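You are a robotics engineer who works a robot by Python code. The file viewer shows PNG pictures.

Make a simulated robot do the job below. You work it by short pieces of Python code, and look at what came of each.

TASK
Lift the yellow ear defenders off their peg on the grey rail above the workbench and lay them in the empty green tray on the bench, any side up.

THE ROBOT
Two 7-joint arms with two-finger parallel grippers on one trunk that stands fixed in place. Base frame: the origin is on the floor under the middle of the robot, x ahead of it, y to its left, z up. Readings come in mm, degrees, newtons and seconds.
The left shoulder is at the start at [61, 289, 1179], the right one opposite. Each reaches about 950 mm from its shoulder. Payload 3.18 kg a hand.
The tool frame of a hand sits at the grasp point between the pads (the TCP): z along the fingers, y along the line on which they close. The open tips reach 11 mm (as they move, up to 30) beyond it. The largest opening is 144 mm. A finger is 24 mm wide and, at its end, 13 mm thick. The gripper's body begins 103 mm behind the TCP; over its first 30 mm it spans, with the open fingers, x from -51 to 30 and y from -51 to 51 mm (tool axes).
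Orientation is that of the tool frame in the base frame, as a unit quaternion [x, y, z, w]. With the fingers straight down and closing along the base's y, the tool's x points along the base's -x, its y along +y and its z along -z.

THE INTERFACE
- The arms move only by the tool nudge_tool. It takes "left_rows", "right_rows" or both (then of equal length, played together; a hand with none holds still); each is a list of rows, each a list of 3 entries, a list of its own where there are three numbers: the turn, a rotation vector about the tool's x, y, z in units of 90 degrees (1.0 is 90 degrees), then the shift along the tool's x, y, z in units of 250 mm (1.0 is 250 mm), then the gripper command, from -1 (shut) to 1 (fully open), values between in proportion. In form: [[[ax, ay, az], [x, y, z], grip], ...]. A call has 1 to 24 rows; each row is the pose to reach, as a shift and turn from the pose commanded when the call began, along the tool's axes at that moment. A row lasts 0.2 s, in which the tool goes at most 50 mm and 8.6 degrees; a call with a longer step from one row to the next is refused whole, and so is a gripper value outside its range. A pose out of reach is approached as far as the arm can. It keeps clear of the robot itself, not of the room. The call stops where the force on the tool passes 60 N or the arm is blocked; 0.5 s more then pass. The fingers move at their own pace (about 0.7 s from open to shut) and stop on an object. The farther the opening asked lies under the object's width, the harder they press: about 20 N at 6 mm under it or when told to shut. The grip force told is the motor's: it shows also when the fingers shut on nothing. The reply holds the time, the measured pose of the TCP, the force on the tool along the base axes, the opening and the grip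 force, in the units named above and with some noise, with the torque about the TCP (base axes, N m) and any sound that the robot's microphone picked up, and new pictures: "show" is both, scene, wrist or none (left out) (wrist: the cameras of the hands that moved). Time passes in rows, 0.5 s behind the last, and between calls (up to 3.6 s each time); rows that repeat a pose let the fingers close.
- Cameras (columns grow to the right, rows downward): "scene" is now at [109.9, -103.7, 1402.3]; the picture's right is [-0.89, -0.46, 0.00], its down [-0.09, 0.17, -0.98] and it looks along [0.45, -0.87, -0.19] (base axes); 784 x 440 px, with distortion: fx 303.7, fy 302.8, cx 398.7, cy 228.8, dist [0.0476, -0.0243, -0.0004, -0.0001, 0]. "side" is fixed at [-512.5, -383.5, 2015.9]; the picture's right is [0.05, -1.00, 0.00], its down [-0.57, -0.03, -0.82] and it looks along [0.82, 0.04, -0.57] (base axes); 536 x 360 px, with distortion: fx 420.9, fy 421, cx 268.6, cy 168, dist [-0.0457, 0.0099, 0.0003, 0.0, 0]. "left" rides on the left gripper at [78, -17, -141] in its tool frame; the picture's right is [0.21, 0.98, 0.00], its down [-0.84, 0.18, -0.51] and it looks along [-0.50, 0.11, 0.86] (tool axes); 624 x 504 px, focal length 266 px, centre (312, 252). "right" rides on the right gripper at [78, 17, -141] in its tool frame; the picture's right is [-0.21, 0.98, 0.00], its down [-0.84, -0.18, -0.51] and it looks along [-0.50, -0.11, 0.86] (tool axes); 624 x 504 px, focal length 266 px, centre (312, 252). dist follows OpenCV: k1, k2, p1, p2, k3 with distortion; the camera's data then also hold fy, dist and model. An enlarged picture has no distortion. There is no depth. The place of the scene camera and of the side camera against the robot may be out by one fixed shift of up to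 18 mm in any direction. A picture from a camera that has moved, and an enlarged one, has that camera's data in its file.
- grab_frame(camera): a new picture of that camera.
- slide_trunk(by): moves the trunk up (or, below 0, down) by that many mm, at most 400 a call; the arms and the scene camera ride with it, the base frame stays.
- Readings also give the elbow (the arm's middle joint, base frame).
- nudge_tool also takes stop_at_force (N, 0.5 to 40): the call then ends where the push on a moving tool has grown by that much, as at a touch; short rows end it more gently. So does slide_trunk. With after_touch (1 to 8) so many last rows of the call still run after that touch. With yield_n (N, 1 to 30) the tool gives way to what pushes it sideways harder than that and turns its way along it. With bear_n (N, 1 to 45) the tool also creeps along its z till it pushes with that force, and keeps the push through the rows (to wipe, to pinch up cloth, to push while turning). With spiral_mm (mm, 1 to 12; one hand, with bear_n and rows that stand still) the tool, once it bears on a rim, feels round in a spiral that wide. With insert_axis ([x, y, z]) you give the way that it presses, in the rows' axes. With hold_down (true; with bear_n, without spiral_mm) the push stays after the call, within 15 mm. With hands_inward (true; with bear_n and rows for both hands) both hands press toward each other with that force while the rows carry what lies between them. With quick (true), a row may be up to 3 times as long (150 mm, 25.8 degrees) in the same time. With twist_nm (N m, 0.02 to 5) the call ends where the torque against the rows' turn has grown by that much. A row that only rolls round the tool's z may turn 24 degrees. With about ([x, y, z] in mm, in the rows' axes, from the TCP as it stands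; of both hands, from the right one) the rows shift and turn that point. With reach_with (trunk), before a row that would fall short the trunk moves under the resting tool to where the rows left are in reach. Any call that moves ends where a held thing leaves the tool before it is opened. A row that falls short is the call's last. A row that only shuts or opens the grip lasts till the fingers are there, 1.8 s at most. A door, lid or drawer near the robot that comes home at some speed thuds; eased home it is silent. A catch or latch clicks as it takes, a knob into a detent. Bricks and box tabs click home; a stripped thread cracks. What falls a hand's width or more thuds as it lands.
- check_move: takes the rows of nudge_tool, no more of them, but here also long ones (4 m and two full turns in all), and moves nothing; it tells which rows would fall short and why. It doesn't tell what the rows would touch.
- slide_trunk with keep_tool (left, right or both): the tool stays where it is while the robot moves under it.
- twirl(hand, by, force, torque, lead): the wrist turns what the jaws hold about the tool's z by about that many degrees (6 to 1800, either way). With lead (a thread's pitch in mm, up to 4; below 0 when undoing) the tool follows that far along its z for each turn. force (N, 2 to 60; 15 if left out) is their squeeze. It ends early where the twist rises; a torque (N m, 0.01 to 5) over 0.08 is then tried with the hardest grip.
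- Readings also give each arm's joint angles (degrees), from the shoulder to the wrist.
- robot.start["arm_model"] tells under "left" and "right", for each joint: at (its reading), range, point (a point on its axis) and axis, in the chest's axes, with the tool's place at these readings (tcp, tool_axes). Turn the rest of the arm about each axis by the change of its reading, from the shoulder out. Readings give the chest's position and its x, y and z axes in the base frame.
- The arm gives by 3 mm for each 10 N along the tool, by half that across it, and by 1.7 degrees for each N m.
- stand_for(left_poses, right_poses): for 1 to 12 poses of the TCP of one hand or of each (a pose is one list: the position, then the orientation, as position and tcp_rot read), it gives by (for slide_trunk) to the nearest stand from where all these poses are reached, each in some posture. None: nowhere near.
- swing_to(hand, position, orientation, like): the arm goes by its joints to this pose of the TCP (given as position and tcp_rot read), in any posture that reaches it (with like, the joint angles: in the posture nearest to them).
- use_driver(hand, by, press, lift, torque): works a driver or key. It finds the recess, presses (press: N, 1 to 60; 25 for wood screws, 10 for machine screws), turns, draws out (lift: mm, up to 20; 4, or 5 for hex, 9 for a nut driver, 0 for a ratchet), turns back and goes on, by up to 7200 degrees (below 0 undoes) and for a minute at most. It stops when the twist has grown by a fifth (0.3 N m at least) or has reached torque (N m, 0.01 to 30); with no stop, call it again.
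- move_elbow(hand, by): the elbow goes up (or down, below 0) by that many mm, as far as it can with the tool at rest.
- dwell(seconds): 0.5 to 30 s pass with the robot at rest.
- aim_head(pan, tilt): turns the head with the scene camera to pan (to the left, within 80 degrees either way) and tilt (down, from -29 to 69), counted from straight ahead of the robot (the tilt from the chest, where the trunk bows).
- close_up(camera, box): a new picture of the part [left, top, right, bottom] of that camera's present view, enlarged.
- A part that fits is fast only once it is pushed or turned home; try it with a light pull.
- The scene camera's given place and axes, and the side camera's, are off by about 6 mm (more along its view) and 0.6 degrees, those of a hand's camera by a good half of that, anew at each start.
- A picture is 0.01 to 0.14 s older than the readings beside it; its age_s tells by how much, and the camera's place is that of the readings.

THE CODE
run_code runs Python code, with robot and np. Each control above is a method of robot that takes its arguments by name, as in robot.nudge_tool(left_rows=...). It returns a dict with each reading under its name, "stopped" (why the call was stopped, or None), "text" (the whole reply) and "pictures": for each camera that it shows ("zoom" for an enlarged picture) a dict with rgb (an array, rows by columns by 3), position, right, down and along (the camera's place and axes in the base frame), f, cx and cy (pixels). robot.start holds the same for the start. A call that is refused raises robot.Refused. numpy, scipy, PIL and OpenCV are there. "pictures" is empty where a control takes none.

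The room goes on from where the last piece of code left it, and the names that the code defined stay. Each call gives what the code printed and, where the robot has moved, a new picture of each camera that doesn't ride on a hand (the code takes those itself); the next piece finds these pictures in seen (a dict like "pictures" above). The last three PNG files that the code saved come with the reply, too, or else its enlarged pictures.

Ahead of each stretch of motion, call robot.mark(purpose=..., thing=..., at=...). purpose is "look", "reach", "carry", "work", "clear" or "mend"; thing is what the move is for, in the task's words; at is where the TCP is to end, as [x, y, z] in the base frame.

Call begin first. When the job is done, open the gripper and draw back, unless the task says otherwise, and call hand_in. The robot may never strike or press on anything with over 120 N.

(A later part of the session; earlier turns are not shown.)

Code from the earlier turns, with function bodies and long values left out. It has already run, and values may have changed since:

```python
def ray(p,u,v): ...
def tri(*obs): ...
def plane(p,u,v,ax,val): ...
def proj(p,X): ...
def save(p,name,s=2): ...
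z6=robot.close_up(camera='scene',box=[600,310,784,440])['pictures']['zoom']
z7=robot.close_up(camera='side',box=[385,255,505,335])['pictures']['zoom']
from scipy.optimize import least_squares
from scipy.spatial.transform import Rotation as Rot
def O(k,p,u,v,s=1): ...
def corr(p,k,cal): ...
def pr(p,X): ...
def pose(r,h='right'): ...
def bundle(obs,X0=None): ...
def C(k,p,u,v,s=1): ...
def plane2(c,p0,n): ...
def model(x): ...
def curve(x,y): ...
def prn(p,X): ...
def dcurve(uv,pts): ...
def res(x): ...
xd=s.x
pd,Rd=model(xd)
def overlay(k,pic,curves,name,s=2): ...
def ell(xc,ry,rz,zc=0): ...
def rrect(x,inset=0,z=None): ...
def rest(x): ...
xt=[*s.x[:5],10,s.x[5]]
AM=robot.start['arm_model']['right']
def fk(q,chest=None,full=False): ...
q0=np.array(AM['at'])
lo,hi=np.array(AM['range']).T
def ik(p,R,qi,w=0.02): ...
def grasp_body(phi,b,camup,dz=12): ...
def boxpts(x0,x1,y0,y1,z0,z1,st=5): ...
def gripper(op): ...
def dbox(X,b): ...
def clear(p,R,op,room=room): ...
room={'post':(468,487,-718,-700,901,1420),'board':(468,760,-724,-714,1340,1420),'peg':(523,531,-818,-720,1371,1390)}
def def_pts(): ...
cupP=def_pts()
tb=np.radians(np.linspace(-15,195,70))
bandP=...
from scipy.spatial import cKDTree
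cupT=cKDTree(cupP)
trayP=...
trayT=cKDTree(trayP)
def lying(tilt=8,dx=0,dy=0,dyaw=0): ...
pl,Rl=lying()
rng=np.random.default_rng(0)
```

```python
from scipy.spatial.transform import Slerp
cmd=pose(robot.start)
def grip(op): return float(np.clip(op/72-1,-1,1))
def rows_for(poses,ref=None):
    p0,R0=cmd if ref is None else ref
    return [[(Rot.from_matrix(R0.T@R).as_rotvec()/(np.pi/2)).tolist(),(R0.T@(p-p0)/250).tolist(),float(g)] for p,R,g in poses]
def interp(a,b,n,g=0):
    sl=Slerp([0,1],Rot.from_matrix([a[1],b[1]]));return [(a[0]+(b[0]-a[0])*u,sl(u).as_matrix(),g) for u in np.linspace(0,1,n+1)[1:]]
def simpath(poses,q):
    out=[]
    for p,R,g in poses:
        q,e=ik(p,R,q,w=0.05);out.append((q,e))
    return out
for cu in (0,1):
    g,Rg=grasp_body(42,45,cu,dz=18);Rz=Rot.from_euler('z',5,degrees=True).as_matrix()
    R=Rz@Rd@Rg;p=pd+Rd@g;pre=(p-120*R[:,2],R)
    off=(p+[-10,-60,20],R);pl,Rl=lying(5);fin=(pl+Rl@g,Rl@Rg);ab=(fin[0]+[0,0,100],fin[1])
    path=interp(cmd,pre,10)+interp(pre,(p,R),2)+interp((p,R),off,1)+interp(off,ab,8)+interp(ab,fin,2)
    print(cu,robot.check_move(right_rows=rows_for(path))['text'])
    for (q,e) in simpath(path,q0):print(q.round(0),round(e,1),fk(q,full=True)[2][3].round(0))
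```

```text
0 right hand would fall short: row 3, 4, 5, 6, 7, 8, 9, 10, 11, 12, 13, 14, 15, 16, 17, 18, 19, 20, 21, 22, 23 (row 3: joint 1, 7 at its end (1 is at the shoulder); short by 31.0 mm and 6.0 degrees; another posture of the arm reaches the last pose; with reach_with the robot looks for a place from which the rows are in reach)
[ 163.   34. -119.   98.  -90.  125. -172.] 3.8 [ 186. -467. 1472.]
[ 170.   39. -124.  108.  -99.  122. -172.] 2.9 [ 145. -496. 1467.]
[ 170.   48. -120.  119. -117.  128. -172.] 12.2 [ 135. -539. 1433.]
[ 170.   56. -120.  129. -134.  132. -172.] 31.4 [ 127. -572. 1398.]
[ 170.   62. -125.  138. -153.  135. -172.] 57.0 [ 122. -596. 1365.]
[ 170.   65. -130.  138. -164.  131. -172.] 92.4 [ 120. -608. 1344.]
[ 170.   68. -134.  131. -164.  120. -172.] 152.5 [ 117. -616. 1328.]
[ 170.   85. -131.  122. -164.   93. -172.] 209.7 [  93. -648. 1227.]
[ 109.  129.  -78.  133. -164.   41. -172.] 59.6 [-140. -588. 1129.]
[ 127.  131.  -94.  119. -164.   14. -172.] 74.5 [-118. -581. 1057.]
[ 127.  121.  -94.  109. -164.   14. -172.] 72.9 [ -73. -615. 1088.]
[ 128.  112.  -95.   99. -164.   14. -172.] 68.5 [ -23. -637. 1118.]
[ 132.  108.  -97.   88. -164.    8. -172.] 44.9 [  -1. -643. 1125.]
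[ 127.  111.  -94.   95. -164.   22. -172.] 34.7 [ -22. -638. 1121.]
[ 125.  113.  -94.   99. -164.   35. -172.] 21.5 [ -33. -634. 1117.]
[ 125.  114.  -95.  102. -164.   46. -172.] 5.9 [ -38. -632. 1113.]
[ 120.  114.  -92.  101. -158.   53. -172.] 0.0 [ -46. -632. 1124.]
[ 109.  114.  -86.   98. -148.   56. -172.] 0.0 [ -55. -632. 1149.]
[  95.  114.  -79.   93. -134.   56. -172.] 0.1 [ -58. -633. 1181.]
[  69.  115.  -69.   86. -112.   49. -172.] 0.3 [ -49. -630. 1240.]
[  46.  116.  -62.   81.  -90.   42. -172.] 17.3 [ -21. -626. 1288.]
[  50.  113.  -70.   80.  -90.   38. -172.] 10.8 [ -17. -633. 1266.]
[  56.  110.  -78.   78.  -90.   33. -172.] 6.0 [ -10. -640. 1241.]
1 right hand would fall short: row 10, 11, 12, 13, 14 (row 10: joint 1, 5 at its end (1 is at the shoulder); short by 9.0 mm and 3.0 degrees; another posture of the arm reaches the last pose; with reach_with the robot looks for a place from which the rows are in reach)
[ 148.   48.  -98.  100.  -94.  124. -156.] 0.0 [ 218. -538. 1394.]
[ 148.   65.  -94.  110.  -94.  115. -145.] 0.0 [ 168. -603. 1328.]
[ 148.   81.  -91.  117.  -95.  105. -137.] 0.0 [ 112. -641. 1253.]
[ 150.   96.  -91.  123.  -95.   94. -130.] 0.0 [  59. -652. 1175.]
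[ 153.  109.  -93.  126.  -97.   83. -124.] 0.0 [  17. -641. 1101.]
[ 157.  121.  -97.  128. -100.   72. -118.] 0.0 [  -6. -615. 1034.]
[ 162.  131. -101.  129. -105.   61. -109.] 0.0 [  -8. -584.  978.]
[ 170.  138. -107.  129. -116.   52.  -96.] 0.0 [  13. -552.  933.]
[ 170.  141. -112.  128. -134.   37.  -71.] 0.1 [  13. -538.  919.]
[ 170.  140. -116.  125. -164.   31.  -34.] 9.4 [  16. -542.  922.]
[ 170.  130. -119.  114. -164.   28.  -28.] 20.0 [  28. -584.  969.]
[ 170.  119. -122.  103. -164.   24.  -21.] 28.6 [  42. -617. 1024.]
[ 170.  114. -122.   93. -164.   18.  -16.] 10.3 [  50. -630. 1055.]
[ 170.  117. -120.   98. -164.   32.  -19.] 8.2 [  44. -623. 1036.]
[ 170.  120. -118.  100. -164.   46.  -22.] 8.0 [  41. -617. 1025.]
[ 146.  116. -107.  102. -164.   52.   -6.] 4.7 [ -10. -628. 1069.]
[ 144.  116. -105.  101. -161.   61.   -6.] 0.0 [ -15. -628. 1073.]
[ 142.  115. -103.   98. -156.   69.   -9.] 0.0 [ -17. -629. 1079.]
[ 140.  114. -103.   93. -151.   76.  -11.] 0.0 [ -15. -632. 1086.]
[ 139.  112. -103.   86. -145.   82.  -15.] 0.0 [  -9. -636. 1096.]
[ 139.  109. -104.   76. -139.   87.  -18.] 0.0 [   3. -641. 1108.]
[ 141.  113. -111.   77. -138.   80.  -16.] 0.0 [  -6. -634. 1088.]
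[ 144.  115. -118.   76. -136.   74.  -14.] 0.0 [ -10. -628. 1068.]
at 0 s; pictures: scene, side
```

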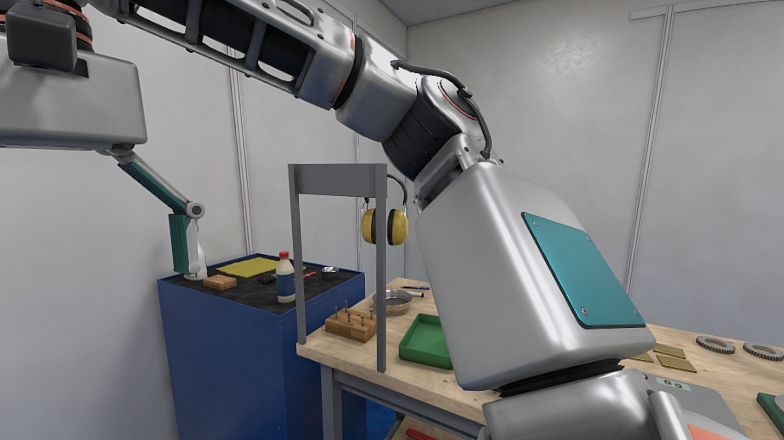

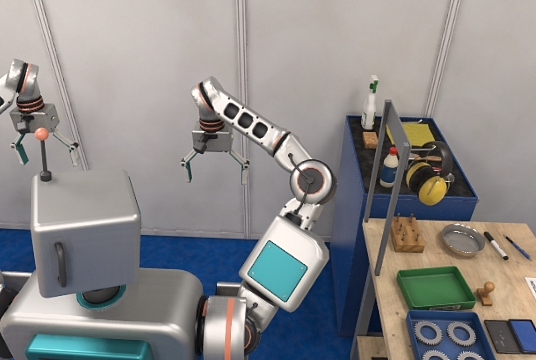

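```python
def grasp_world(phi=42,b=45,cu=1,dz=18,D=5):
    g,Rg=grasp_body(phi,b,cu,dz);G=pd+Rd@(g+dz*Rg[:,2]);R=Rot.from_euler('z',D,degrees=True).as_matrix()@Rd@Rg
    return G-dz*R[:,2],R,g,Rg
pg,Rgw,g,Rg=grasp_world();print(pg,Rgw,clear(pg,Rgw,36))
for back in (0,40,80,120,160,200):
    p=pg-back*Rgw[:,2];q,e=ik(p,Rgw,np.array([130,115,-95,115,-15,-45,-115.]));print(back,p,q.round(0),round(e,1),fk(q,full=True)[2][3].round(0),clear(p,Rgw,36))
def jpath(qa,qb,n=12):
    a=fk(qa)[0];b=fk(qb)[0];d=(b-a)/np.linalg.norm(b-a)
    for u in np.linspace(0,1,n+1):
        q=qa+(qb-qa)*u;p,R,J=fk(q,full=True);t=np.clip((p-a)@d,0,np.linalg.norm(b-a))
        allp=p+np.concatenate(list(gripper(144).values()))@R.T
        print(q.round(0),p.round(0),R[:,2].round(2),'elb',J[3].round(0),'dev',round(np.linalg.norm(p-a-t*d)),'clr',round(min(dbox(allp,room['post']),dbox(allp,room['board']))))
p=pg-160*Rgw[:,2];qe,e=ik(p,Rgw,np.array([130,115,-95,115,-15,-45,-115.]));jpath(q0,qe)
```

```text
[ 476.18 -825.14 1361.96] [[ 0.14 -0.7   0.7 ]
 [ 0.77 -0.37 -0.52]
 [ 0.62  0.61  0.49]] {'body-post': 28, 'fing-post': 42, 'fing-peg': 4}
0 [ 476.18 -825.14 1361.96] [ 125.  109. -102.  105.  -20.  -36. -116.] 0.0 [ -13. -641. 1126.] {'body-post': 28, 'fing-post': 42, 'fing-peg': 4}
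40 [ 448.13 -804.35 1342.46] [ 124.  115. -102.  112.  -20.  -37. -116.] 0.0 [ -43. -630. 1108.] {'fing-post': 44, 'fing-peg': 36}
80 [ 420.07 -783.55 1322.95] [ 124.  121. -103.  119.  -20.  -39. -116.] 0.0 [ -73. -615. 1091.] {'fing-post': 44}
120 [ 392.01 -762.76 1303.45] [ 124.  127. -104.  125.  -22.  -39. -116.] 0.0 [-102. -596. 1073.] {}
160 [ 363.96 -741.97 1283.95] [ 124.  133. -105.  131.  -25.  -39. -116.] 0.0 [-130. -573. 1055.] {}
200 [ 335.9  -721.17 1264.44] [ 124.  140. -107.  136.  -28.  -37. -115.] 0.0 [-157. -543. 1035.] {}
[ 148.   30. -105.   88.  -94.  135. -172.] [ 441. -188. 1312.] [ 0.  0. -1.] elb [ 256. -445. 1445.] dev 0 clr 416
[ 146.   39. -105.   91.  -88.  121. -168.] [ 473. -212. 1298.] [ 0.09  0.17 -0.98] elb [ 248. -493. 1416.] dev 38 clr 383
[ 144.   48. -105.   95.  -82.  106. -163.] [ 501. -230. 1287.] [ 0.19  0.35 -0.92] elb [ 235. -535. 1383.] dev 69 clr 348
[ 142.   56. -105.   98.  -77.   92. -158.] [ 524. -247. 1284.] [ 0.29  0.51 -0.81] elb [ 216. -573. 1347.] dev 94 clr 274
[ 140.   65. -105.  102.  -71.   77. -154.] [ 543. -267. 1289.] [ 0.4   0.65 -0.65] elb [ 191. -603. 1308.] dev 114 clr 206
[ 138.   73. -105.  106.  -65.   63. -149.] [ 557. -295. 1300.] [ 0.52  0.72 -0.45] elb [ 161. -627. 1269.] dev 130 clr 156
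[ 136.   82. -105.  109.  -59.   48. -144.] [ 566. -335. 1315.] [ 0.64  0.73 -0.23] elb [ 126. -643. 1229.] dev 144 clr 128
[ 134.   90. -105.  113.  -54.   34. -139.] [ 566. -388. 1330.] [ 0.76  0.65 -0.01] elb [  87. -651. 1191.] dev 154 clr 125
[ 132.   99. -105.  116.  -48.   19. -135.] [ 556. -453. 1340.] [0.85 0.5  0.19] elb [  45. -651. 1156.] dev 156 clr 121
[ 130.  108. -105.  120.  -42.    5. -130.] [ 533. -527. 1342.] [0.9  0.28 0.34] elb [   1. -643. 1124.] dev 145 clr 88
[ 128.  116. -105.  124.  -36.  -10. -125.] [ 494. -604. 1334.] [0.89 0.02 0.45] elb [ -44. -627. 1096.] dev 117 clr 54
[ 126.  125. -105.  127.  -31.  -24. -120.] [ 437. -678. 1314.] [ 0.83 -0.26  0.5 ] elb [ -88. -603. 1073.] dev 69 clr 37
[ 124.  133. -105.  131.  -25.  -39. -116.] [ 364. -742. 1284.] [ 0.7  -0.52  0.49] elb [-130. -573. 1055.] dev 0 clr 35
at 0 s; pictures: none, as the robot has not moved
```

```python
from scipy.interpolate import CubicSpline,PchipInterpolator
ppre=pg-110*Rgw[:,2]
qpre,e=ik(ppre,Rgw,np.array([130,125,-100,125,-20,-40,-115.]));print(qpre,e)
def bez(Pts,u):
    Pts=[np.array(a,float) for a in Pts]
    while len(Pts)>1:Pts=[a+(b-a)*u for a,b in zip(Pts[:-1],Pts[1:])]
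    return Pts[0]
def resample(fn,n,M=200):
    us=np.linspace(0,1,M);ps=[fn(u) for u in us]
    L=[max(np.linalg.norm(a[0]-b[0])/50,np.degrees(Rot.from_matrix(a[1].T@b[1]).magnitude())/8.6) for a,b in zip(ps[:-1],ps[1:])]
    S=np.concatenate([[0],np.cumsum(L)]);return np.interp(np.linspace(0,S[-1],n+1)[1:],S,us),S[-1]
qb1=np.array([146,75,-100,120,-75,70,-150.]);qb2=qpre+np.array([3,8,0,14,-15,12,-8.])
fn=lambda u:fk(bez([q0,qb1,qb2,qpre],u))
us,tot=resample(fn,24);print('rows needed',tot)
path=[]
for i,u in enumerate(us):
    q=bez([q0,qb1,qb2,qpre],u);p,R,J=fk(q,full=True);op=144+(40-144)*min(1,(i+1)/12)
    allp=p+np.concatenate(list(gripper(op).values()))@R.T
    print(q.round(0),p.round(0),R[:,2].round(2),'elb',J[3].round(0),'clr',round(min(dbox(allp,room['post']),dbox(allp,room['board']))))
    path.append((p,R,grip(op)))
r=robot.check_move(right_rows=rows_for(path));print(r)
```

```text
[ 125.22  125.56 -104.32  123.72  -21.1   -38.58 -117.45] 0.00039870261853735915
rows needed 21.750172249941794
[ 148.   37. -104.   92.  -91.  125. -169.] [ 456. -208. 1303.] [ 0.09  0.1  -0.99] elb [ 245. -483. 1427.] clr 395
[ 147.   44. -104.   97.  -88.  116. -166.] [ 469. -222. 1297.] [ 0.17  0.2  -0.96] elb [ 234. -516. 1406.] clr 381
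[ 146.   50. -103.  100.  -85.  107. -163.] [ 480. -232. 1292.] [ 0.24  0.31 -0.92] elb [ 221. -545. 1383.] clr 360
[ 146.   55. -103.  104.  -82.   98. -160.] [ 489. -240. 1290.] [ 0.3   0.41 -0.86] elb [ 207. -569. 1360.] clr 320
[ 145.   61. -103.  107.  -79.   89. -158.] [ 496. -247. 1292.] [ 0.36  0.51 -0.78] elb [ 193. -589. 1337.] clr 282
[ 144.   66. -103.  109.  -76.   81. -155.] [ 501. -254. 1295.] [ 0.42  0.59 -0.69] elb [ 178. -607. 1313.] clr 248
[ 143.   71. -103.  112.  -74.   74. -153.] [ 505. -263. 1301.] [ 0.47  0.65 -0.59] elb [ 162. -621. 1290.] clr 218
[ 142.   75. -103.  114.  -71.   66. -151.] [ 509. -273. 1309.] [ 0.52  0.7  -0.48] elb [ 145. -632. 1267.] clr 196
[ 141.   80. -102.  116.  -68.   58. -148.] [ 511. -285. 1318.] [ 0.57  0.73 -0.37] elb [ 128. -640. 1245.] clr 181
[ 140.   84. -103.  118.  -65.   51. -146.] [ 512. -301. 1328.] [ 0.62  0.74 -0.25] elb [ 111. -646. 1224.] clr 172
[ 139.   89. -103.  120.  -62.   44. -144.] [ 513. -319. 1338.] [ 0.66  0.74 -0.13] elb [  93. -650. 1203.] clr 168
[ 138.   93. -103.  121.  -60.   37. -142.] [ 512. -341. 1348.] [ 0.71  0.71 -0.02] elb [  75. -652. 1184.] clr 168
[ 137.   97. -103.  123.  -57.   30. -140.] [ 510. -365. 1357.] [0.74 0.66 0.09] elb [  57. -652. 1166.] clr 169
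[ 136.  100. -103.  124.  -54.   23. -138.] [ 507. -393. 1364.] [0.78 0.6  0.19] elb [  39. -651. 1150.] clr 168
[ 135.  104. -103.  125.  -51.   17. -136.] [ 503. -424. 1370.] [0.81 0.52 0.28] elb [  22. -647. 1134.] clr 156
[ 134.  108. -103.  126.  -48.   10. -134.] [ 497. -457. 1374.] [0.83 0.43 0.36] elb [   4. -643. 1120.] clr 147
[ 133.  111. -103.  127.  -45.    4. -132.] [ 489. -492. 1375.] [0.84 0.32 0.43] elb [ -13. -638. 1108.] clr 135
[ 132.  114. -103.  128.  -42.   -3. -130.] [ 479. -529. 1373.] [0.85 0.21 0.49] elb [ -30. -631. 1097.] clr 118
[ 131.  117. -104.  128.  -39.   -9. -128.] [ 467. -567. 1369.] [0.85 0.08 0.52] elb [ -46. -624. 1087.] clr 103
[ 130.  120. -104.  129.  -36.  -15. -126.] [ 453. -606. 1361.] [ 0.83 -0.04  0.55] elb [ -61. -617. 1079.] clr 72
[ 129.  123. -104.  128.  -33.  -22. -124.] [ 438. -646. 1351.] [ 0.81 -0.17  0.56] elb [ -74. -609. 1073.] clr 36
[ 127.  125. -104.  128.  -29.  -28. -122.] [ 421. -686. 1338.] [ 0.78 -0.3   0.55] elb [ -86. -603. 1069.] clr 7
[ 126.  126. -104.  127.  -26.  -34. -120.] [ 406. -726. 1323.] [ 0.74 -0.41  0.53] elb [ -94. -599. 1068.] clr 16
[ 125.  126. -104.  124.  -21.  -39. -117.] [ 399. -768. 1308.] [ 0.7  -0.52  0.49] elb [ -93. -601. 1073.] clr 49
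{'stopped': None, 'text': 'every row is in reach', 'every row is in reach': '', 'pictures': {}}
at 0 s; pictures: scene, side
```

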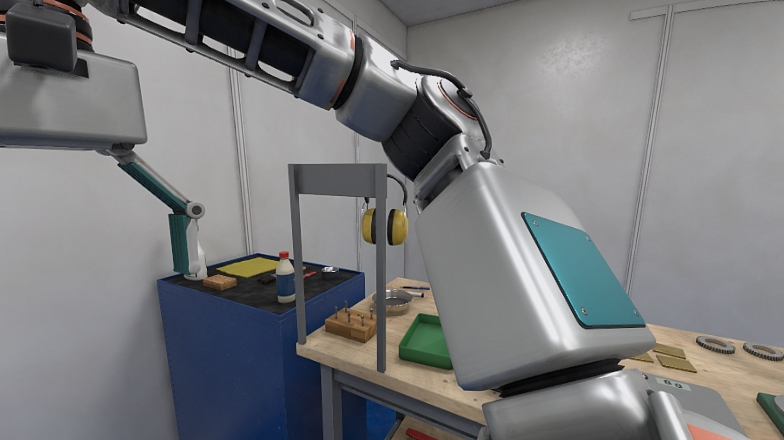

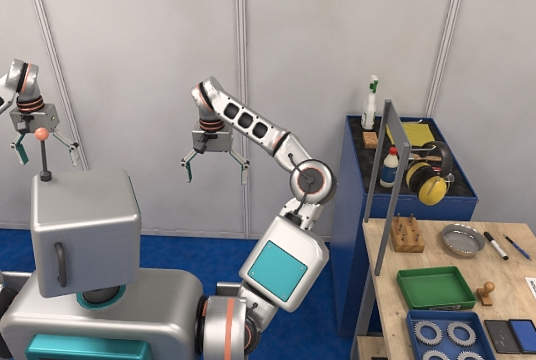

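```python
for nm,uv,z in (('press base corner',(595,276),925),('press base lower',(690,440),920),('anvil',(660,300),935),('scale corner',(455,265),925),('gear',(445,105),910)):
    print(nm,plane(*C('c',z6,*uv),2,z))
print('stamp top',plane(*C('s',z7,925,245,2),2,975),'stamp base',plane(*C('s',z7,950,452,2),2,901))
for uv in ((215,485),(810,510)):print('blue tray',plane(*C('s',z7,*uv,2),2,939))
z9=robot.close_up(camera='scene',box=[560,200,784,440])['pictures']['zoom'];save(z9,'a.png',1.5)
ppre=pg-120*Rgw[:,2]
qpre,e=ik(ppre,Rgw,np.array([130,125,-100,125,-20,-40,-115.]))
GP={op:np.concatenate(list(gripper(op).values()))[::7] for op in (40,144)}
def qpath(x,u): return bez([q0,x[:7],x[7:14],x[14:21],qpre],u)
def cost(x):
    us=np.linspace(0,1,33);Q=np.array([qpath(x,u) for u in us]);F=[fk(q) for q in Q];r=[]
    Pp=np.array([f[0] for f in F]);r.append(np.diff(Pp,axis=0).ravel()/25);r.append(np.diff(Pp,2,axis=0).ravel()/4)
    r.append(np.concatenate([Rot.from_matrix(a[1].T@b[1]).as_rotvec(degrees=True) for a,b in zip(F[:-1],F[1:])])/4)
    r.append(np.diff(Q,axis=0).ravel()/6)
    r.append(np.maximum(0,Q[:,3]-136).ravel());r.append(np.maximum(0,Q[:,1]-138).ravel());r.append((Q[:,2]+103)/8)
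    c=[]
    for u,(p,R) in zip(us,F):
        X=p+GP[40]@R.T;d=min(dbox(X,room['post']),dbox(X,room['board']));c.append(max(0,(90-38*u**6)-d)/3)
    r.append(c);return np.concatenate(r)
x0=np.concatenate([q0+(qpre-q0)*u for u in (.25,.5,.75)]);x0[17]+=10
s=least_squares(cost,x0,diff_step=1e-3,max_nfev=40);xq=s.x
fn=lambda u:fk(qpath(xq,u))
us,tot=resample(fn,24);print('rows needed',tot)
path=[]
for i,u in enumerate(us):
    q=qpath(xq,u);p,R,J=fk(q,full=True);op=144+(40-144)*min(1,(i+1)/12)
    allp=p+np.concatenate(list(gripper(op).values()))@R.T
    print(q.round(0),p.round(0),R[:,2].round(2),'elb',J[3].round(0),'clr',round(min(dbox(allp,room['post']),dbox(allp,room['board']))))
    path.append((p,R,grip(op)))
print(robot.check_move(right_rows=rows_for(path))['text'])
```

```text
press base corner [-308.2 -994.7  925. ]
press base lower [-288.  -847.6  920. ]
anvil [-324.2 -965.1  935. ]
scale corner [-228.8 -964.9  925. ]
gear [ -322.4 -1267.8   910. ]
stamp top [  393.8 -1038.4   975. ] stamp base [  361.8 -1057.8   901. ]
blue tray [ 304.4 -773.3  939. ]
blue tray [ 305.3 -976.9  939. ]
rows needed 21.27949526703322
[ 149.   38. -104.   91.  -91.  129. -169.] [ 444. -216. 1317.] [ 0.06  0.12 -0.99] elb [ 238. -488. 1428.] clr 386
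[ 150.   45. -104.   94.  -88.  123. -165.] [ 447. -242. 1322.] [ 0.13  0.22 -0.97] elb [ 218. -525. 1408.] clr 360
[ 151.   52. -103.   97.  -86.  117. -162.] [ 449. -266. 1326.] [ 0.2   0.32 -0.92] elb [ 198. -557. 1385.] clr 330
[ 152.   59. -103.  100.  -84.  111. -160.] [ 451. -290. 1330.] [ 0.28  0.41 -0.87] elb [ 178. -584. 1358.] clr 289
[ 152.   66. -103.  102.  -82.  106. -158.] [ 452. -312. 1334.] [ 0.35  0.49 -0.8 ] elb [ 157. -606. 1329.] clr 249
[ 153.   72. -103.  104.  -80.  101. -156.] [ 453. -334. 1337.] [ 0.42  0.56 -0.71] elb [ 137. -624. 1299.] clr 214
[ 154.   78. -103.  106.  -79.   95. -154.] [ 453. -355. 1339.] [ 0.49  0.61 -0.62] elb [ 117. -637. 1266.] clr 188
[ 154.   85. -103.  109.  -77.   90. -152.] [ 452. -376. 1342.] [ 0.56  0.65 -0.52] elb [  98. -646. 1233.] clr 171
[ 154.   91. -103.  111.  -75.   84. -151.] [ 450. -396. 1344.] [ 0.61  0.68 -0.41] elb [  80. -651. 1200.] clr 159
[ 154.   96. -103.  113.  -73.   78. -149.] [ 447. -416. 1345.] [ 0.67  0.69 -0.29] elb [  62. -652. 1168.] clr 149
[ 154.  102. -102.  115.  -71.   73. -148.] [ 442. -436. 1347.] [ 0.72  0.68 -0.17] elb [  45. -649. 1136.] clr 144
[ 154.  108. -102.  116.  -69.   66. -146.] [ 437. -456. 1348.] [ 0.76  0.65 -0.05] elb [  27. -643. 1106.] clr 141
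[ 153.  113. -102.  118.  -66.   60. -145.] [ 430. -477. 1349.] [0.79 0.61 0.06] elb [  10. -635. 1079.] clr 137
[ 152.  118. -102.  120.  -64.   54. -144.] [ 422. -498. 1350.] [0.82 0.55 0.17] elb [  -7. -623. 1054.] clr 133
[ 151.  122. -102.  122.  -61.   47. -142.] [ 413. -520. 1350.] [0.83 0.48 0.28] elb [ -24. -611. 1033.] clr 133
[ 149.  127. -101.  124.  -58.   40. -141.] [ 402. -543. 1350.] [0.84 0.39 0.37] elb [ -41. -597. 1016.] clr 135
[ 147.  130. -101.  126.  -54.   32. -139.] [ 391. -567. 1349.] [0.85 0.29 0.45] elb [ -57. -584. 1003.] clr 138
[ 145.  134. -101.  127.  -51.   24. -138.] [ 379. -593. 1348.] [0.84 0.18 0.51] elb [ -74. -572.  994.] clr 116
[ 143.  136. -101.  128.  -47.   15. -136.] [ 368. -619. 1346.] [0.83 0.06 0.56] elb [ -90. -561.  991.] clr 97
[ 140.  138. -101.  129.  -43.    6. -133.] [ 358. -646. 1342.] [ 0.81 -0.06  0.58] elb [-104. -554.  993.] clr 82
[ 137.  138. -101.  130.  -38.   -3. -131.] [ 351. -675. 1337.] [ 0.78 -0.18  0.59] elb [-116. -552. 1001.] clr 74
[ 133.  137. -101.  130.  -33.  -14. -127.] [ 351. -705. 1330.] [ 0.76 -0.3   0.58] elb [-122. -557. 1016.] clr 72
[ 129.  134. -103.  128.  -27.  -26. -123.] [ 362. -736. 1319.] [ 0.73 -0.42  0.54] elb [-119. -572. 1038.] clr 60
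[ 125.  127. -105.  125.  -22.  -39. -117.] [ 392. -763. 1303.] [ 0.7  -0.52  0.49] elb [-100. -596. 1069.] clr 49
every row is in reach
at 0 s; pictures: scene, side, a.png
```

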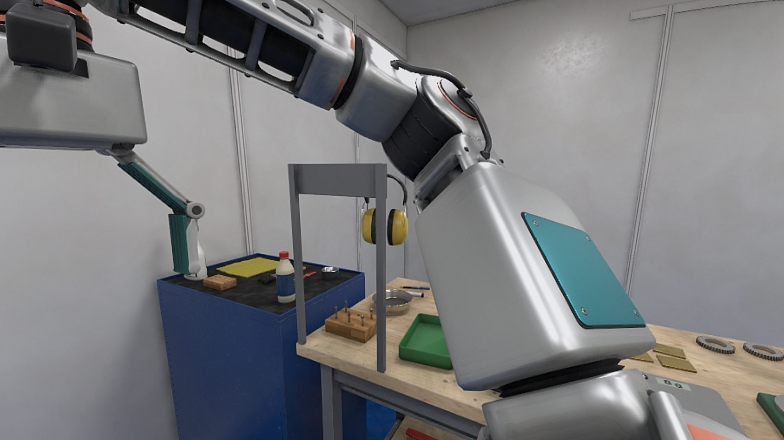

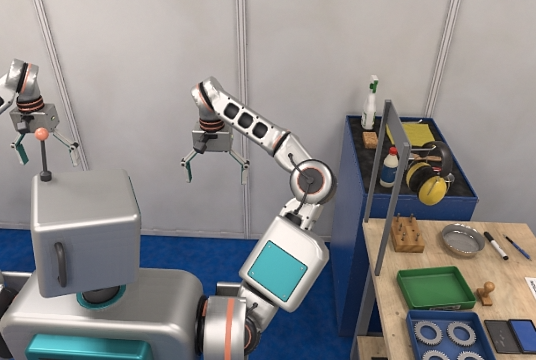

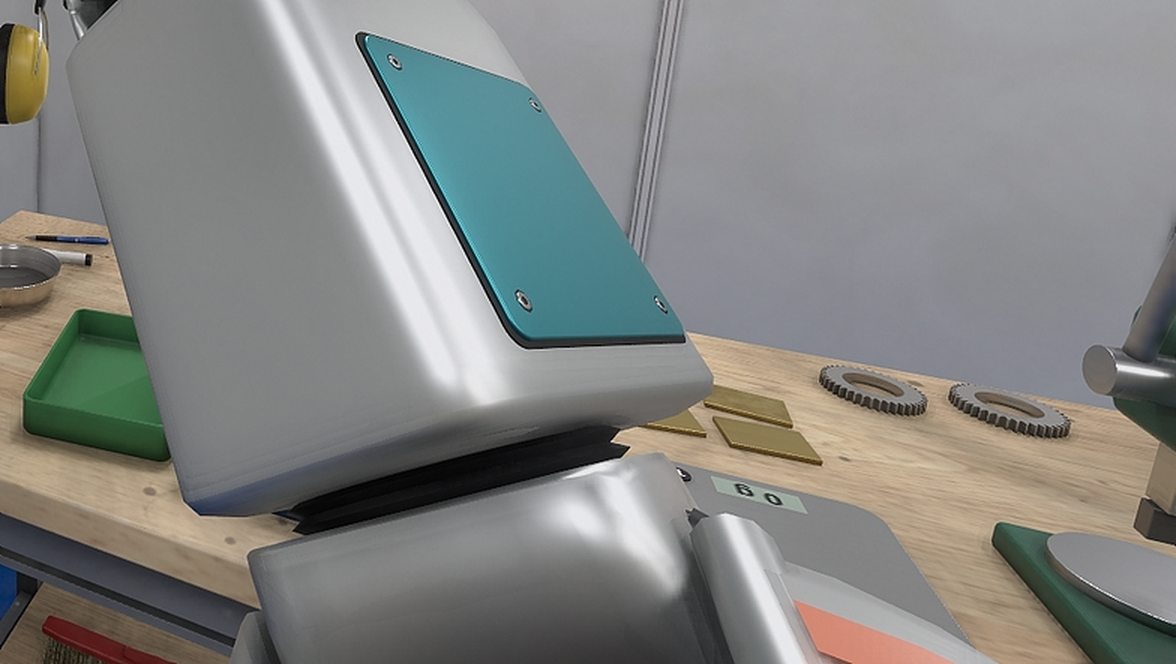

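```python
def cost2(x):
    us=np.linspace(0,1,33);Q=np.array([qpath(x,u) for u in us]);ys=np.array([fk(q)[0][1] for q in Q])
    j6=np.interp(590,-ys,Q[:,5])
    return np.concatenate([cost(x),[max(0,j6+3)/1.5]])
s=least_squares(cost2,xq,diff_step=1e-3,max_nfev=40);xq2=s.x
fn=lambda u:fk(qpath(xq2,u))
us,tot=resample(fn,24);print('rows needed',tot)
path=[]
for i,u in enumerate(us):
    q=qpath(xq2,u);p,R,J=fk(q,full=True);op=144+(36-144)*min(1,(i+1)/12)
    allp=p+np.concatenate(list(gripper(op).values()))@R.T
    print(q.round(0),p.round(0),R[:,2].round(2),'elb',J[3].round(0),'clr',round(min(dbox(allp,room['post']),dbox(allp,room['board']))))
    path.append((p,R,grip(op)))
print(robot.check_move(right_rows=rows_for(path))['text'])
off=(pg+[0,-60,20],Rgw);pl,Rl=lying(5);fin=(pl+Rl@g,Rl@Rg);ab=(fin[0]+[0,0,100],fin[1])
rest_=[(pg,Rgw,-1),(*off,-1)]+interp(off,ab,5,-1)+[(*fin,-1),(fin[0]-100*fin[1][:,2],fin[1],-1)]
full=path[2:12:3]+path[12:]+rest_[:8]
print(len(full),robot.check_move(right_rows=rows_for(full))['text'])
for (q,e) in simpath(rest_,qpre):print(q.round(0),round(e,1),fk(q,full=True)[2][3].round(0))
```

```text
rows needed 21.482586626046185
[ 149.   37. -104.   91.  -91.  128. -168.] [ 447. -210. 1316.] [ 0.07  0.11 -0.99] elb [ 241. -484. 1430.] clr 392
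[ 149.   44. -103.   95.  -88.  121. -164.] [ 453. -230. 1319.] [ 0.15  0.22 -0.96] elb [ 224. -518. 1411.] clr 372
[ 150.   51. -103.   98.  -85.  114. -160.] [ 459. -250. 1321.] [ 0.22  0.32 -0.92] elb [ 206. -550. 1388.] clr 346
[ 150.   57. -102.  101.  -83.  107. -158.] [ 463. -269. 1323.] [ 0.3   0.41 -0.86] elb [ 188. -577. 1363.] clr 305
[ 150.   64. -102.  104.  -81.  100. -155.] [ 467. -288. 1325.] [ 0.37  0.49 -0.79] elb [ 168. -600. 1334.] clr 264
[ 150.   70. -102.  107.  -79.   93. -153.] [ 470. -306. 1326.] [ 0.44  0.56 -0.7 ] elb [ 149. -619. 1304.] clr 227
[ 150.   77. -102.  110.  -78.   87. -150.] [ 472. -324. 1327.] [ 0.51  0.61 -0.61] elb [ 128. -634. 1273.] clr 198
[ 150.   83. -103.  113.  -76.   80. -148.] [ 473. -342. 1328.] [ 0.57  0.65 -0.5 ] elb [ 108. -644. 1240.] clr 181
[ 150.   89. -103.  115.  -74.   73. -147.] [ 473. -359. 1329.] [ 0.63  0.67 -0.39] elb [  88. -650. 1208.] clr 175
[ 149.   95. -103.  118.  -73.   66. -145.] [ 471. -377. 1331.] [ 0.69  0.68 -0.27] elb [  67. -652. 1176.] clr 172
[ 148.  100. -103.  121.  -71.   59. -143.] [ 467. -395. 1332.] [ 0.73  0.66 -0.15] elb [  46. -651. 1146.] clr 164
[ 147.  106. -103.  123.  -69.   52. -142.] [ 462. -414. 1334.] [ 0.77  0.63 -0.03] elb [  25. -645. 1118.] clr 160
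[ 146.  111. -103.  126.  -67.   45. -140.] [ 455. -434. 1336.] [0.81 0.58 0.09] elb [   4. -637. 1093.] clr 159
[ 144.  116. -103.  128.  -65.   37. -138.] [ 446. -455. 1338.] [0.83 0.52 0.19] elb [ -17. -627. 1071.] clr 156
[ 143.  121. -103.  130.  -62.   30. -137.] [ 435. -478. 1340.] [0.85 0.44 0.29] elb [ -37. -615. 1053.] clr 152
[ 141.  125. -102.  132.  -60.   22. -135.] [ 423. -502. 1341.] [0.86 0.35 0.38] elb [ -58. -602. 1038.] clr 150
[ 139.  129. -102.  134.  -57.   14. -133.] [ 410. -528. 1342.] [0.86 0.24 0.46] elb [ -77. -589. 1027.] clr 150
[ 137.  132. -102.  135.  -53.    7. -131.] [ 395. -556. 1341.] [0.85 0.13 0.52] elb [ -95. -577. 1020.] clr 142
[ 135.  135. -102.  136.  -50.   -1. -129.] [ 381. -586. 1339.] [0.83 0.01 0.56] elb [-111. -566. 1018.] clr 116
[ 132.  137. -102.  136.  -45.  -10. -127.] [ 367. -618. 1336.] [ 0.8  -0.11  0.59] elb [-124. -558. 1019.] clr 93
[ 130.  138. -102.  136.  -40.  -18. -125.] [ 356. -652. 1331.] [ 0.77 -0.24  0.6 ] elb [-133. -555. 1025.] clr 78
[ 128.  137. -102.  134.  -35.  -26. -123.] [ 352. -690. 1323.] [ 0.73 -0.35  0.58] elb [-135. -559. 1035.] clr 72
[ 126.  133. -103.  130.  -28.  -33. -120.] [ 363. -730. 1312.] [ 0.71 -0.46  0.54] elb [-125. -574. 1051.] clr 60
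[ 125.  127. -105.  125.  -22.  -39. -117.] [ 392. -763. 1303.] [ 0.7  -0.52  0.49] elb [-100. -596. 1069.] clr 50
every row is in reach
24 right hand would fall short: row 19 (row 19: the arm is stretched; short by 56.0 mm and 284.0 degrees; another posture of the arm reaches the last pose; with reach_with the robot looks for a place from which the rows are in reach)
[ 126.  109. -103.  105.  -19.  -35. -117.] 0.0 [ -12. -641. 1123.]
[ 129.  106. -102.   92.  -25.  -24. -116.] 0.0 [   7. -645. 1133.]
[ 113.  110.  -91.   99.    9.  -35. -129.] 0.1 [ -30. -639. 1145.]
[ 106.  113.  -85.  102.   36.  -44. -134.] 0.0 [ -51. -634. 1157.]
[ 101.  114.  -82.   98.   59.  -52. -139.] 0.0 [ -58. -632. 1167.]
[  99.  113.  -82.   90.   81.  -61. -144.] 0.0 [ -50. -635. 1172.]
[  99.  108.  -84.   76.  100.  -71. -149.] 0.0 [ -24. -642. 1174.]
[  99.  109. -100.   76.   97.  -51. -153.] 0.0 [ -29. -641. 1165.]
[  95.  120.  -86.   91.   99.  -65. -146.] 0.0 [ -93. -618. 1177.]
at 0 s; pictures: scene, side
```

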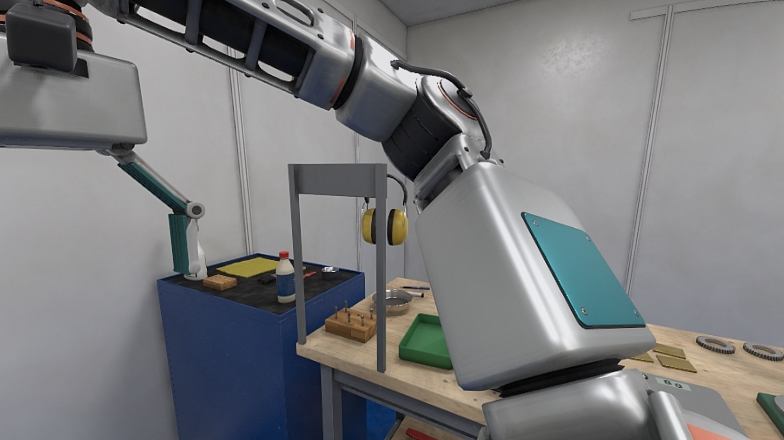

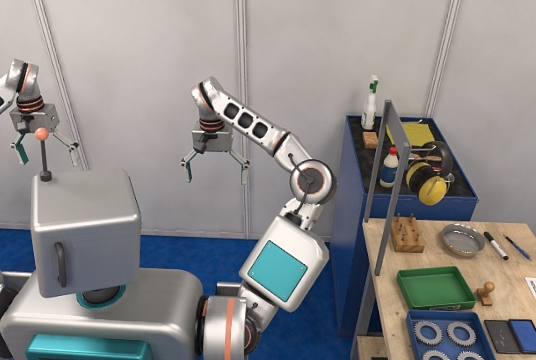

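```python
def rows_for(poses,ref=None):
    p0,R0=cmd if ref is None else ref;rows=[];prev=np.zeros(3)
    for p,R,gr in poses:
        v=Rot.from_matrix(R0.T@R).as_rotvec();n=np.linalg.norm(v)
        if n>1e-6:
            v2=v*(1-2*np.pi/n)
            if np.linalg.norm(v2-prev)<np.linalg.norm(v-prev):v=v2
        prev=v;rows.append([(v/(np.pi/2)).tolist(),(R0.T@(p-p0)/250).tolist(),float(gr)])
    return rows
t1=robot.check_move(right_rows=rows_for(full))['text'];print(t1)
rows=rows_for(path);A=np.array([r[0] for r in rows])*90;print(np.linalg.norm(np.diff(np.vstack([[0,0,0],A]),axis=0),axis=1),np.linalg.norm(A[-1]))
t2=robot.check_move(right_rows=rows)['text'];print(t2)
def go(poses,**kw):
    global cmd,last
    r=robot.nudge_tool(right_rows=rows_for(poses),**kw);last=r
    cmd=(poses[-1][0].copy(),poses[-1][1].copy()) if r['stopped'] is None else pose(r)
    p,R=pose(r);print('stopped:',r['stopped']);print('\n'.join(l for l in r['text'].split('\n') if not l.startswith('left')))
    print('err',p-poses[-1][0],Rot.from_matrix(R@poses[-1][1].T).as_rotvec(degrees=True));return r
if t1.startswith('every') and t2.startswith('every'):
    robot.mark(purpose='reach',thing='yellow ear defenders',at=ppre.round(0).tolist())
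    r=go(path,show='wrist')
    if 'right' in r['pictures']:save(r['pictures']['right'],'a.png',2)
```

```text
every row is in reach
[7.82 7.7  7.7  7.7  7.7  7.7  7.7  7.7  7.7  7.7  7.71 7.72 7.73 7.75 7.78 7.82 7.87 7.93 8.01 8.1  8.23 8.45 8.82 8.05] 175.95699924091315
every row is in reach
stopped: None
t: 5.6
right_position: [393.2, -761.5, 1301.2]
right_tcp_rot: [0.505, 0.033, 0.654, 0.561]
right_contact_force: [0.3, 0.3, 0.3]
right_ft_torque: [-0.01, 0.0, -0.01]
right_opening: 35.7
right_grasp_force: 0.1
right_joint angles: [128.6, 127.7, -106.7, 125.7, -20.2, -38.3, -121.0]
right_elbow: [-95.4, -593.3, 1057.0]
right joints allow a turn about the tool's z of: [360.0, -160.0]
trunk travel left (down, up): [-260.0, 109.0]
chest position: [39.5, -0.4, 1181.7]
chest axes: [[0.9988, 0.0, -0.0499], [0.0, 1.0, 0.0001], [0.0499, -0.0001, 0.9988]]
head pan, tilt: [-62.9, 11.1]
err [ 1.19  1.26 -2.25] [ 0.07 -0.   -0.31]
at 6 s; pictures: scene, side, a.png
```

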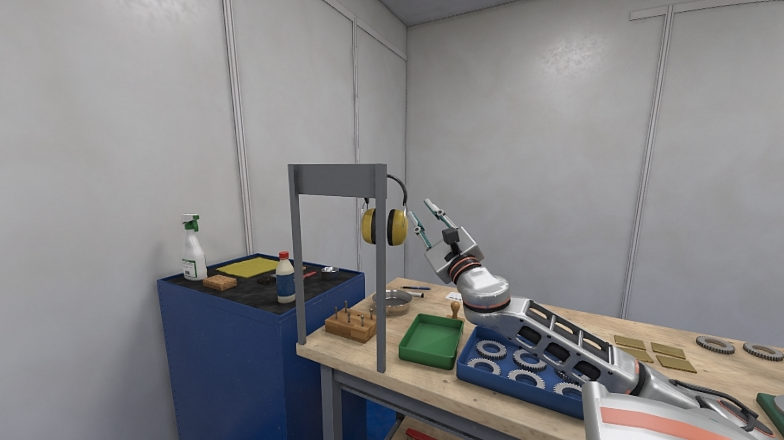

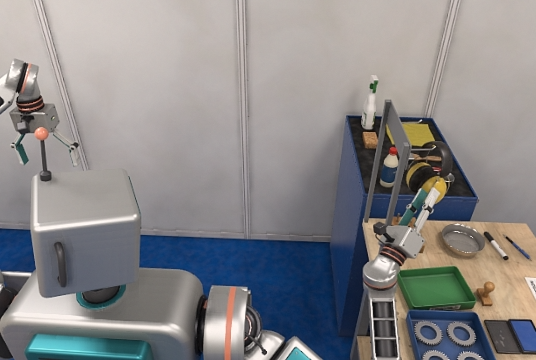

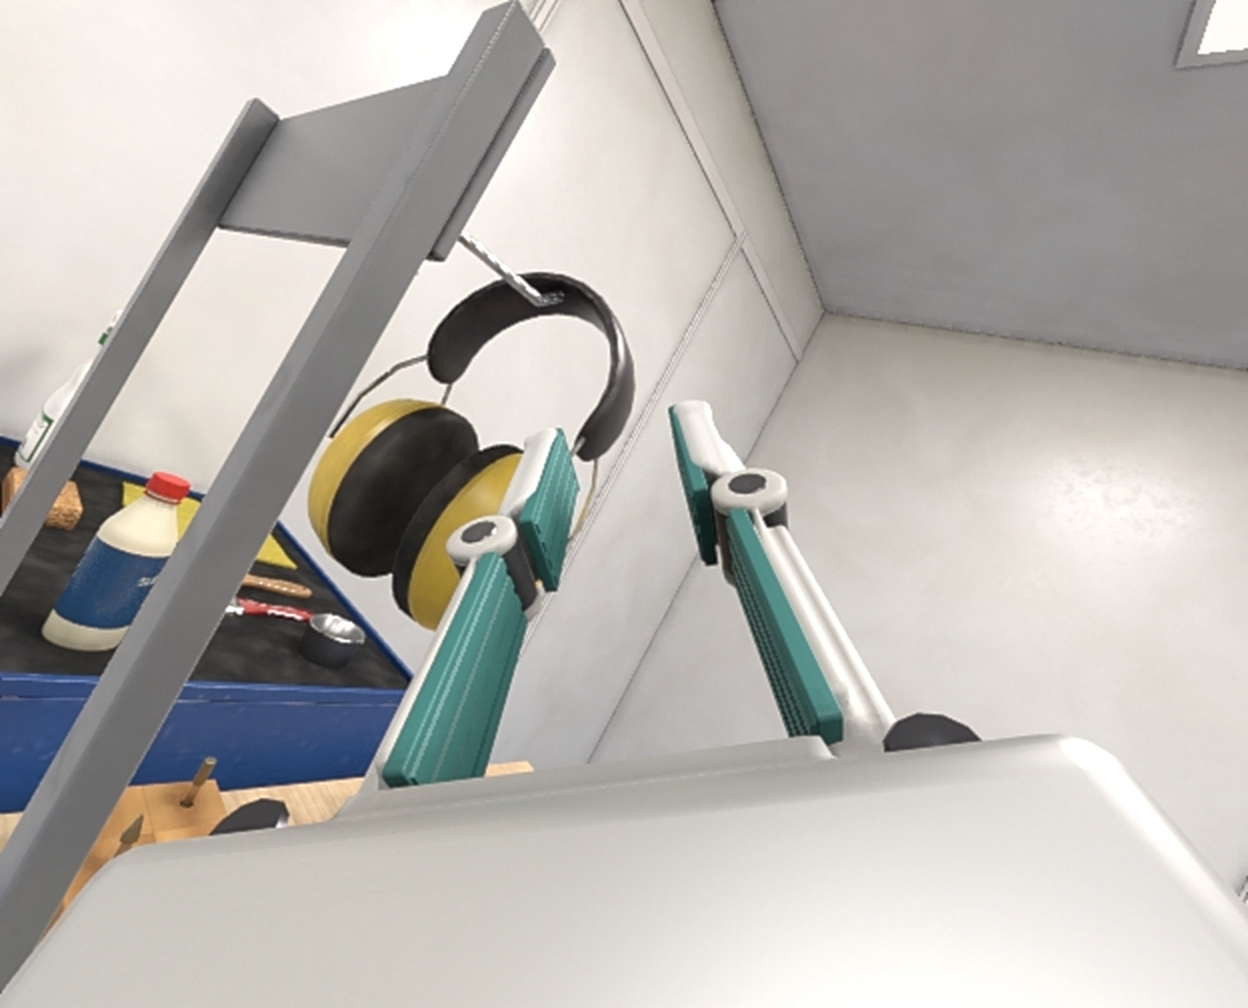

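```python
hz=robot.close_up(camera='right',box=[140,110,350,330])['pictures']['zoom']
hz2=robot.close_up(camera='right',box=[225,115,335,215])['pictures']['zoom']
cz=robot.close_up(camera='scene',box=[345,160,495,290])['pictures']['zoom']
def dcurves(pb,Rb):
    cs=[(pb+curve(xd,xd[14])[20:-20]@Rb.T,'red'),(pb+curve(xd,-xd[14])[20:-20]@Rb.T,'cyan')]
    for xc in (-28,28):cs.append((pb+ell(xc,40,50,-4.5)@Rb.T,'lime'))
    for sx in (-1,1):
        for sy in (-1,1):cs.append((pb+(np.array([(xd[6],xd[7],0),(xd[8],xd[9],xd[10])])*[sx,sy,1])@Rb.T,'magenta'))
    return cs
cs=dcurves(pd,Rd)+[(np.array([[469,-721,1340.8],[469,-721,1419.3],[469,-701,1419.3],[469,-701,1100]]),'blue')]
overlay('h',hz,cs,'a.png');save(hz2,'b.png',2);overlay('c',cz,cs,'c.png')
```

```text
at 6 s; pictures: a.png, b.png, c.png
```

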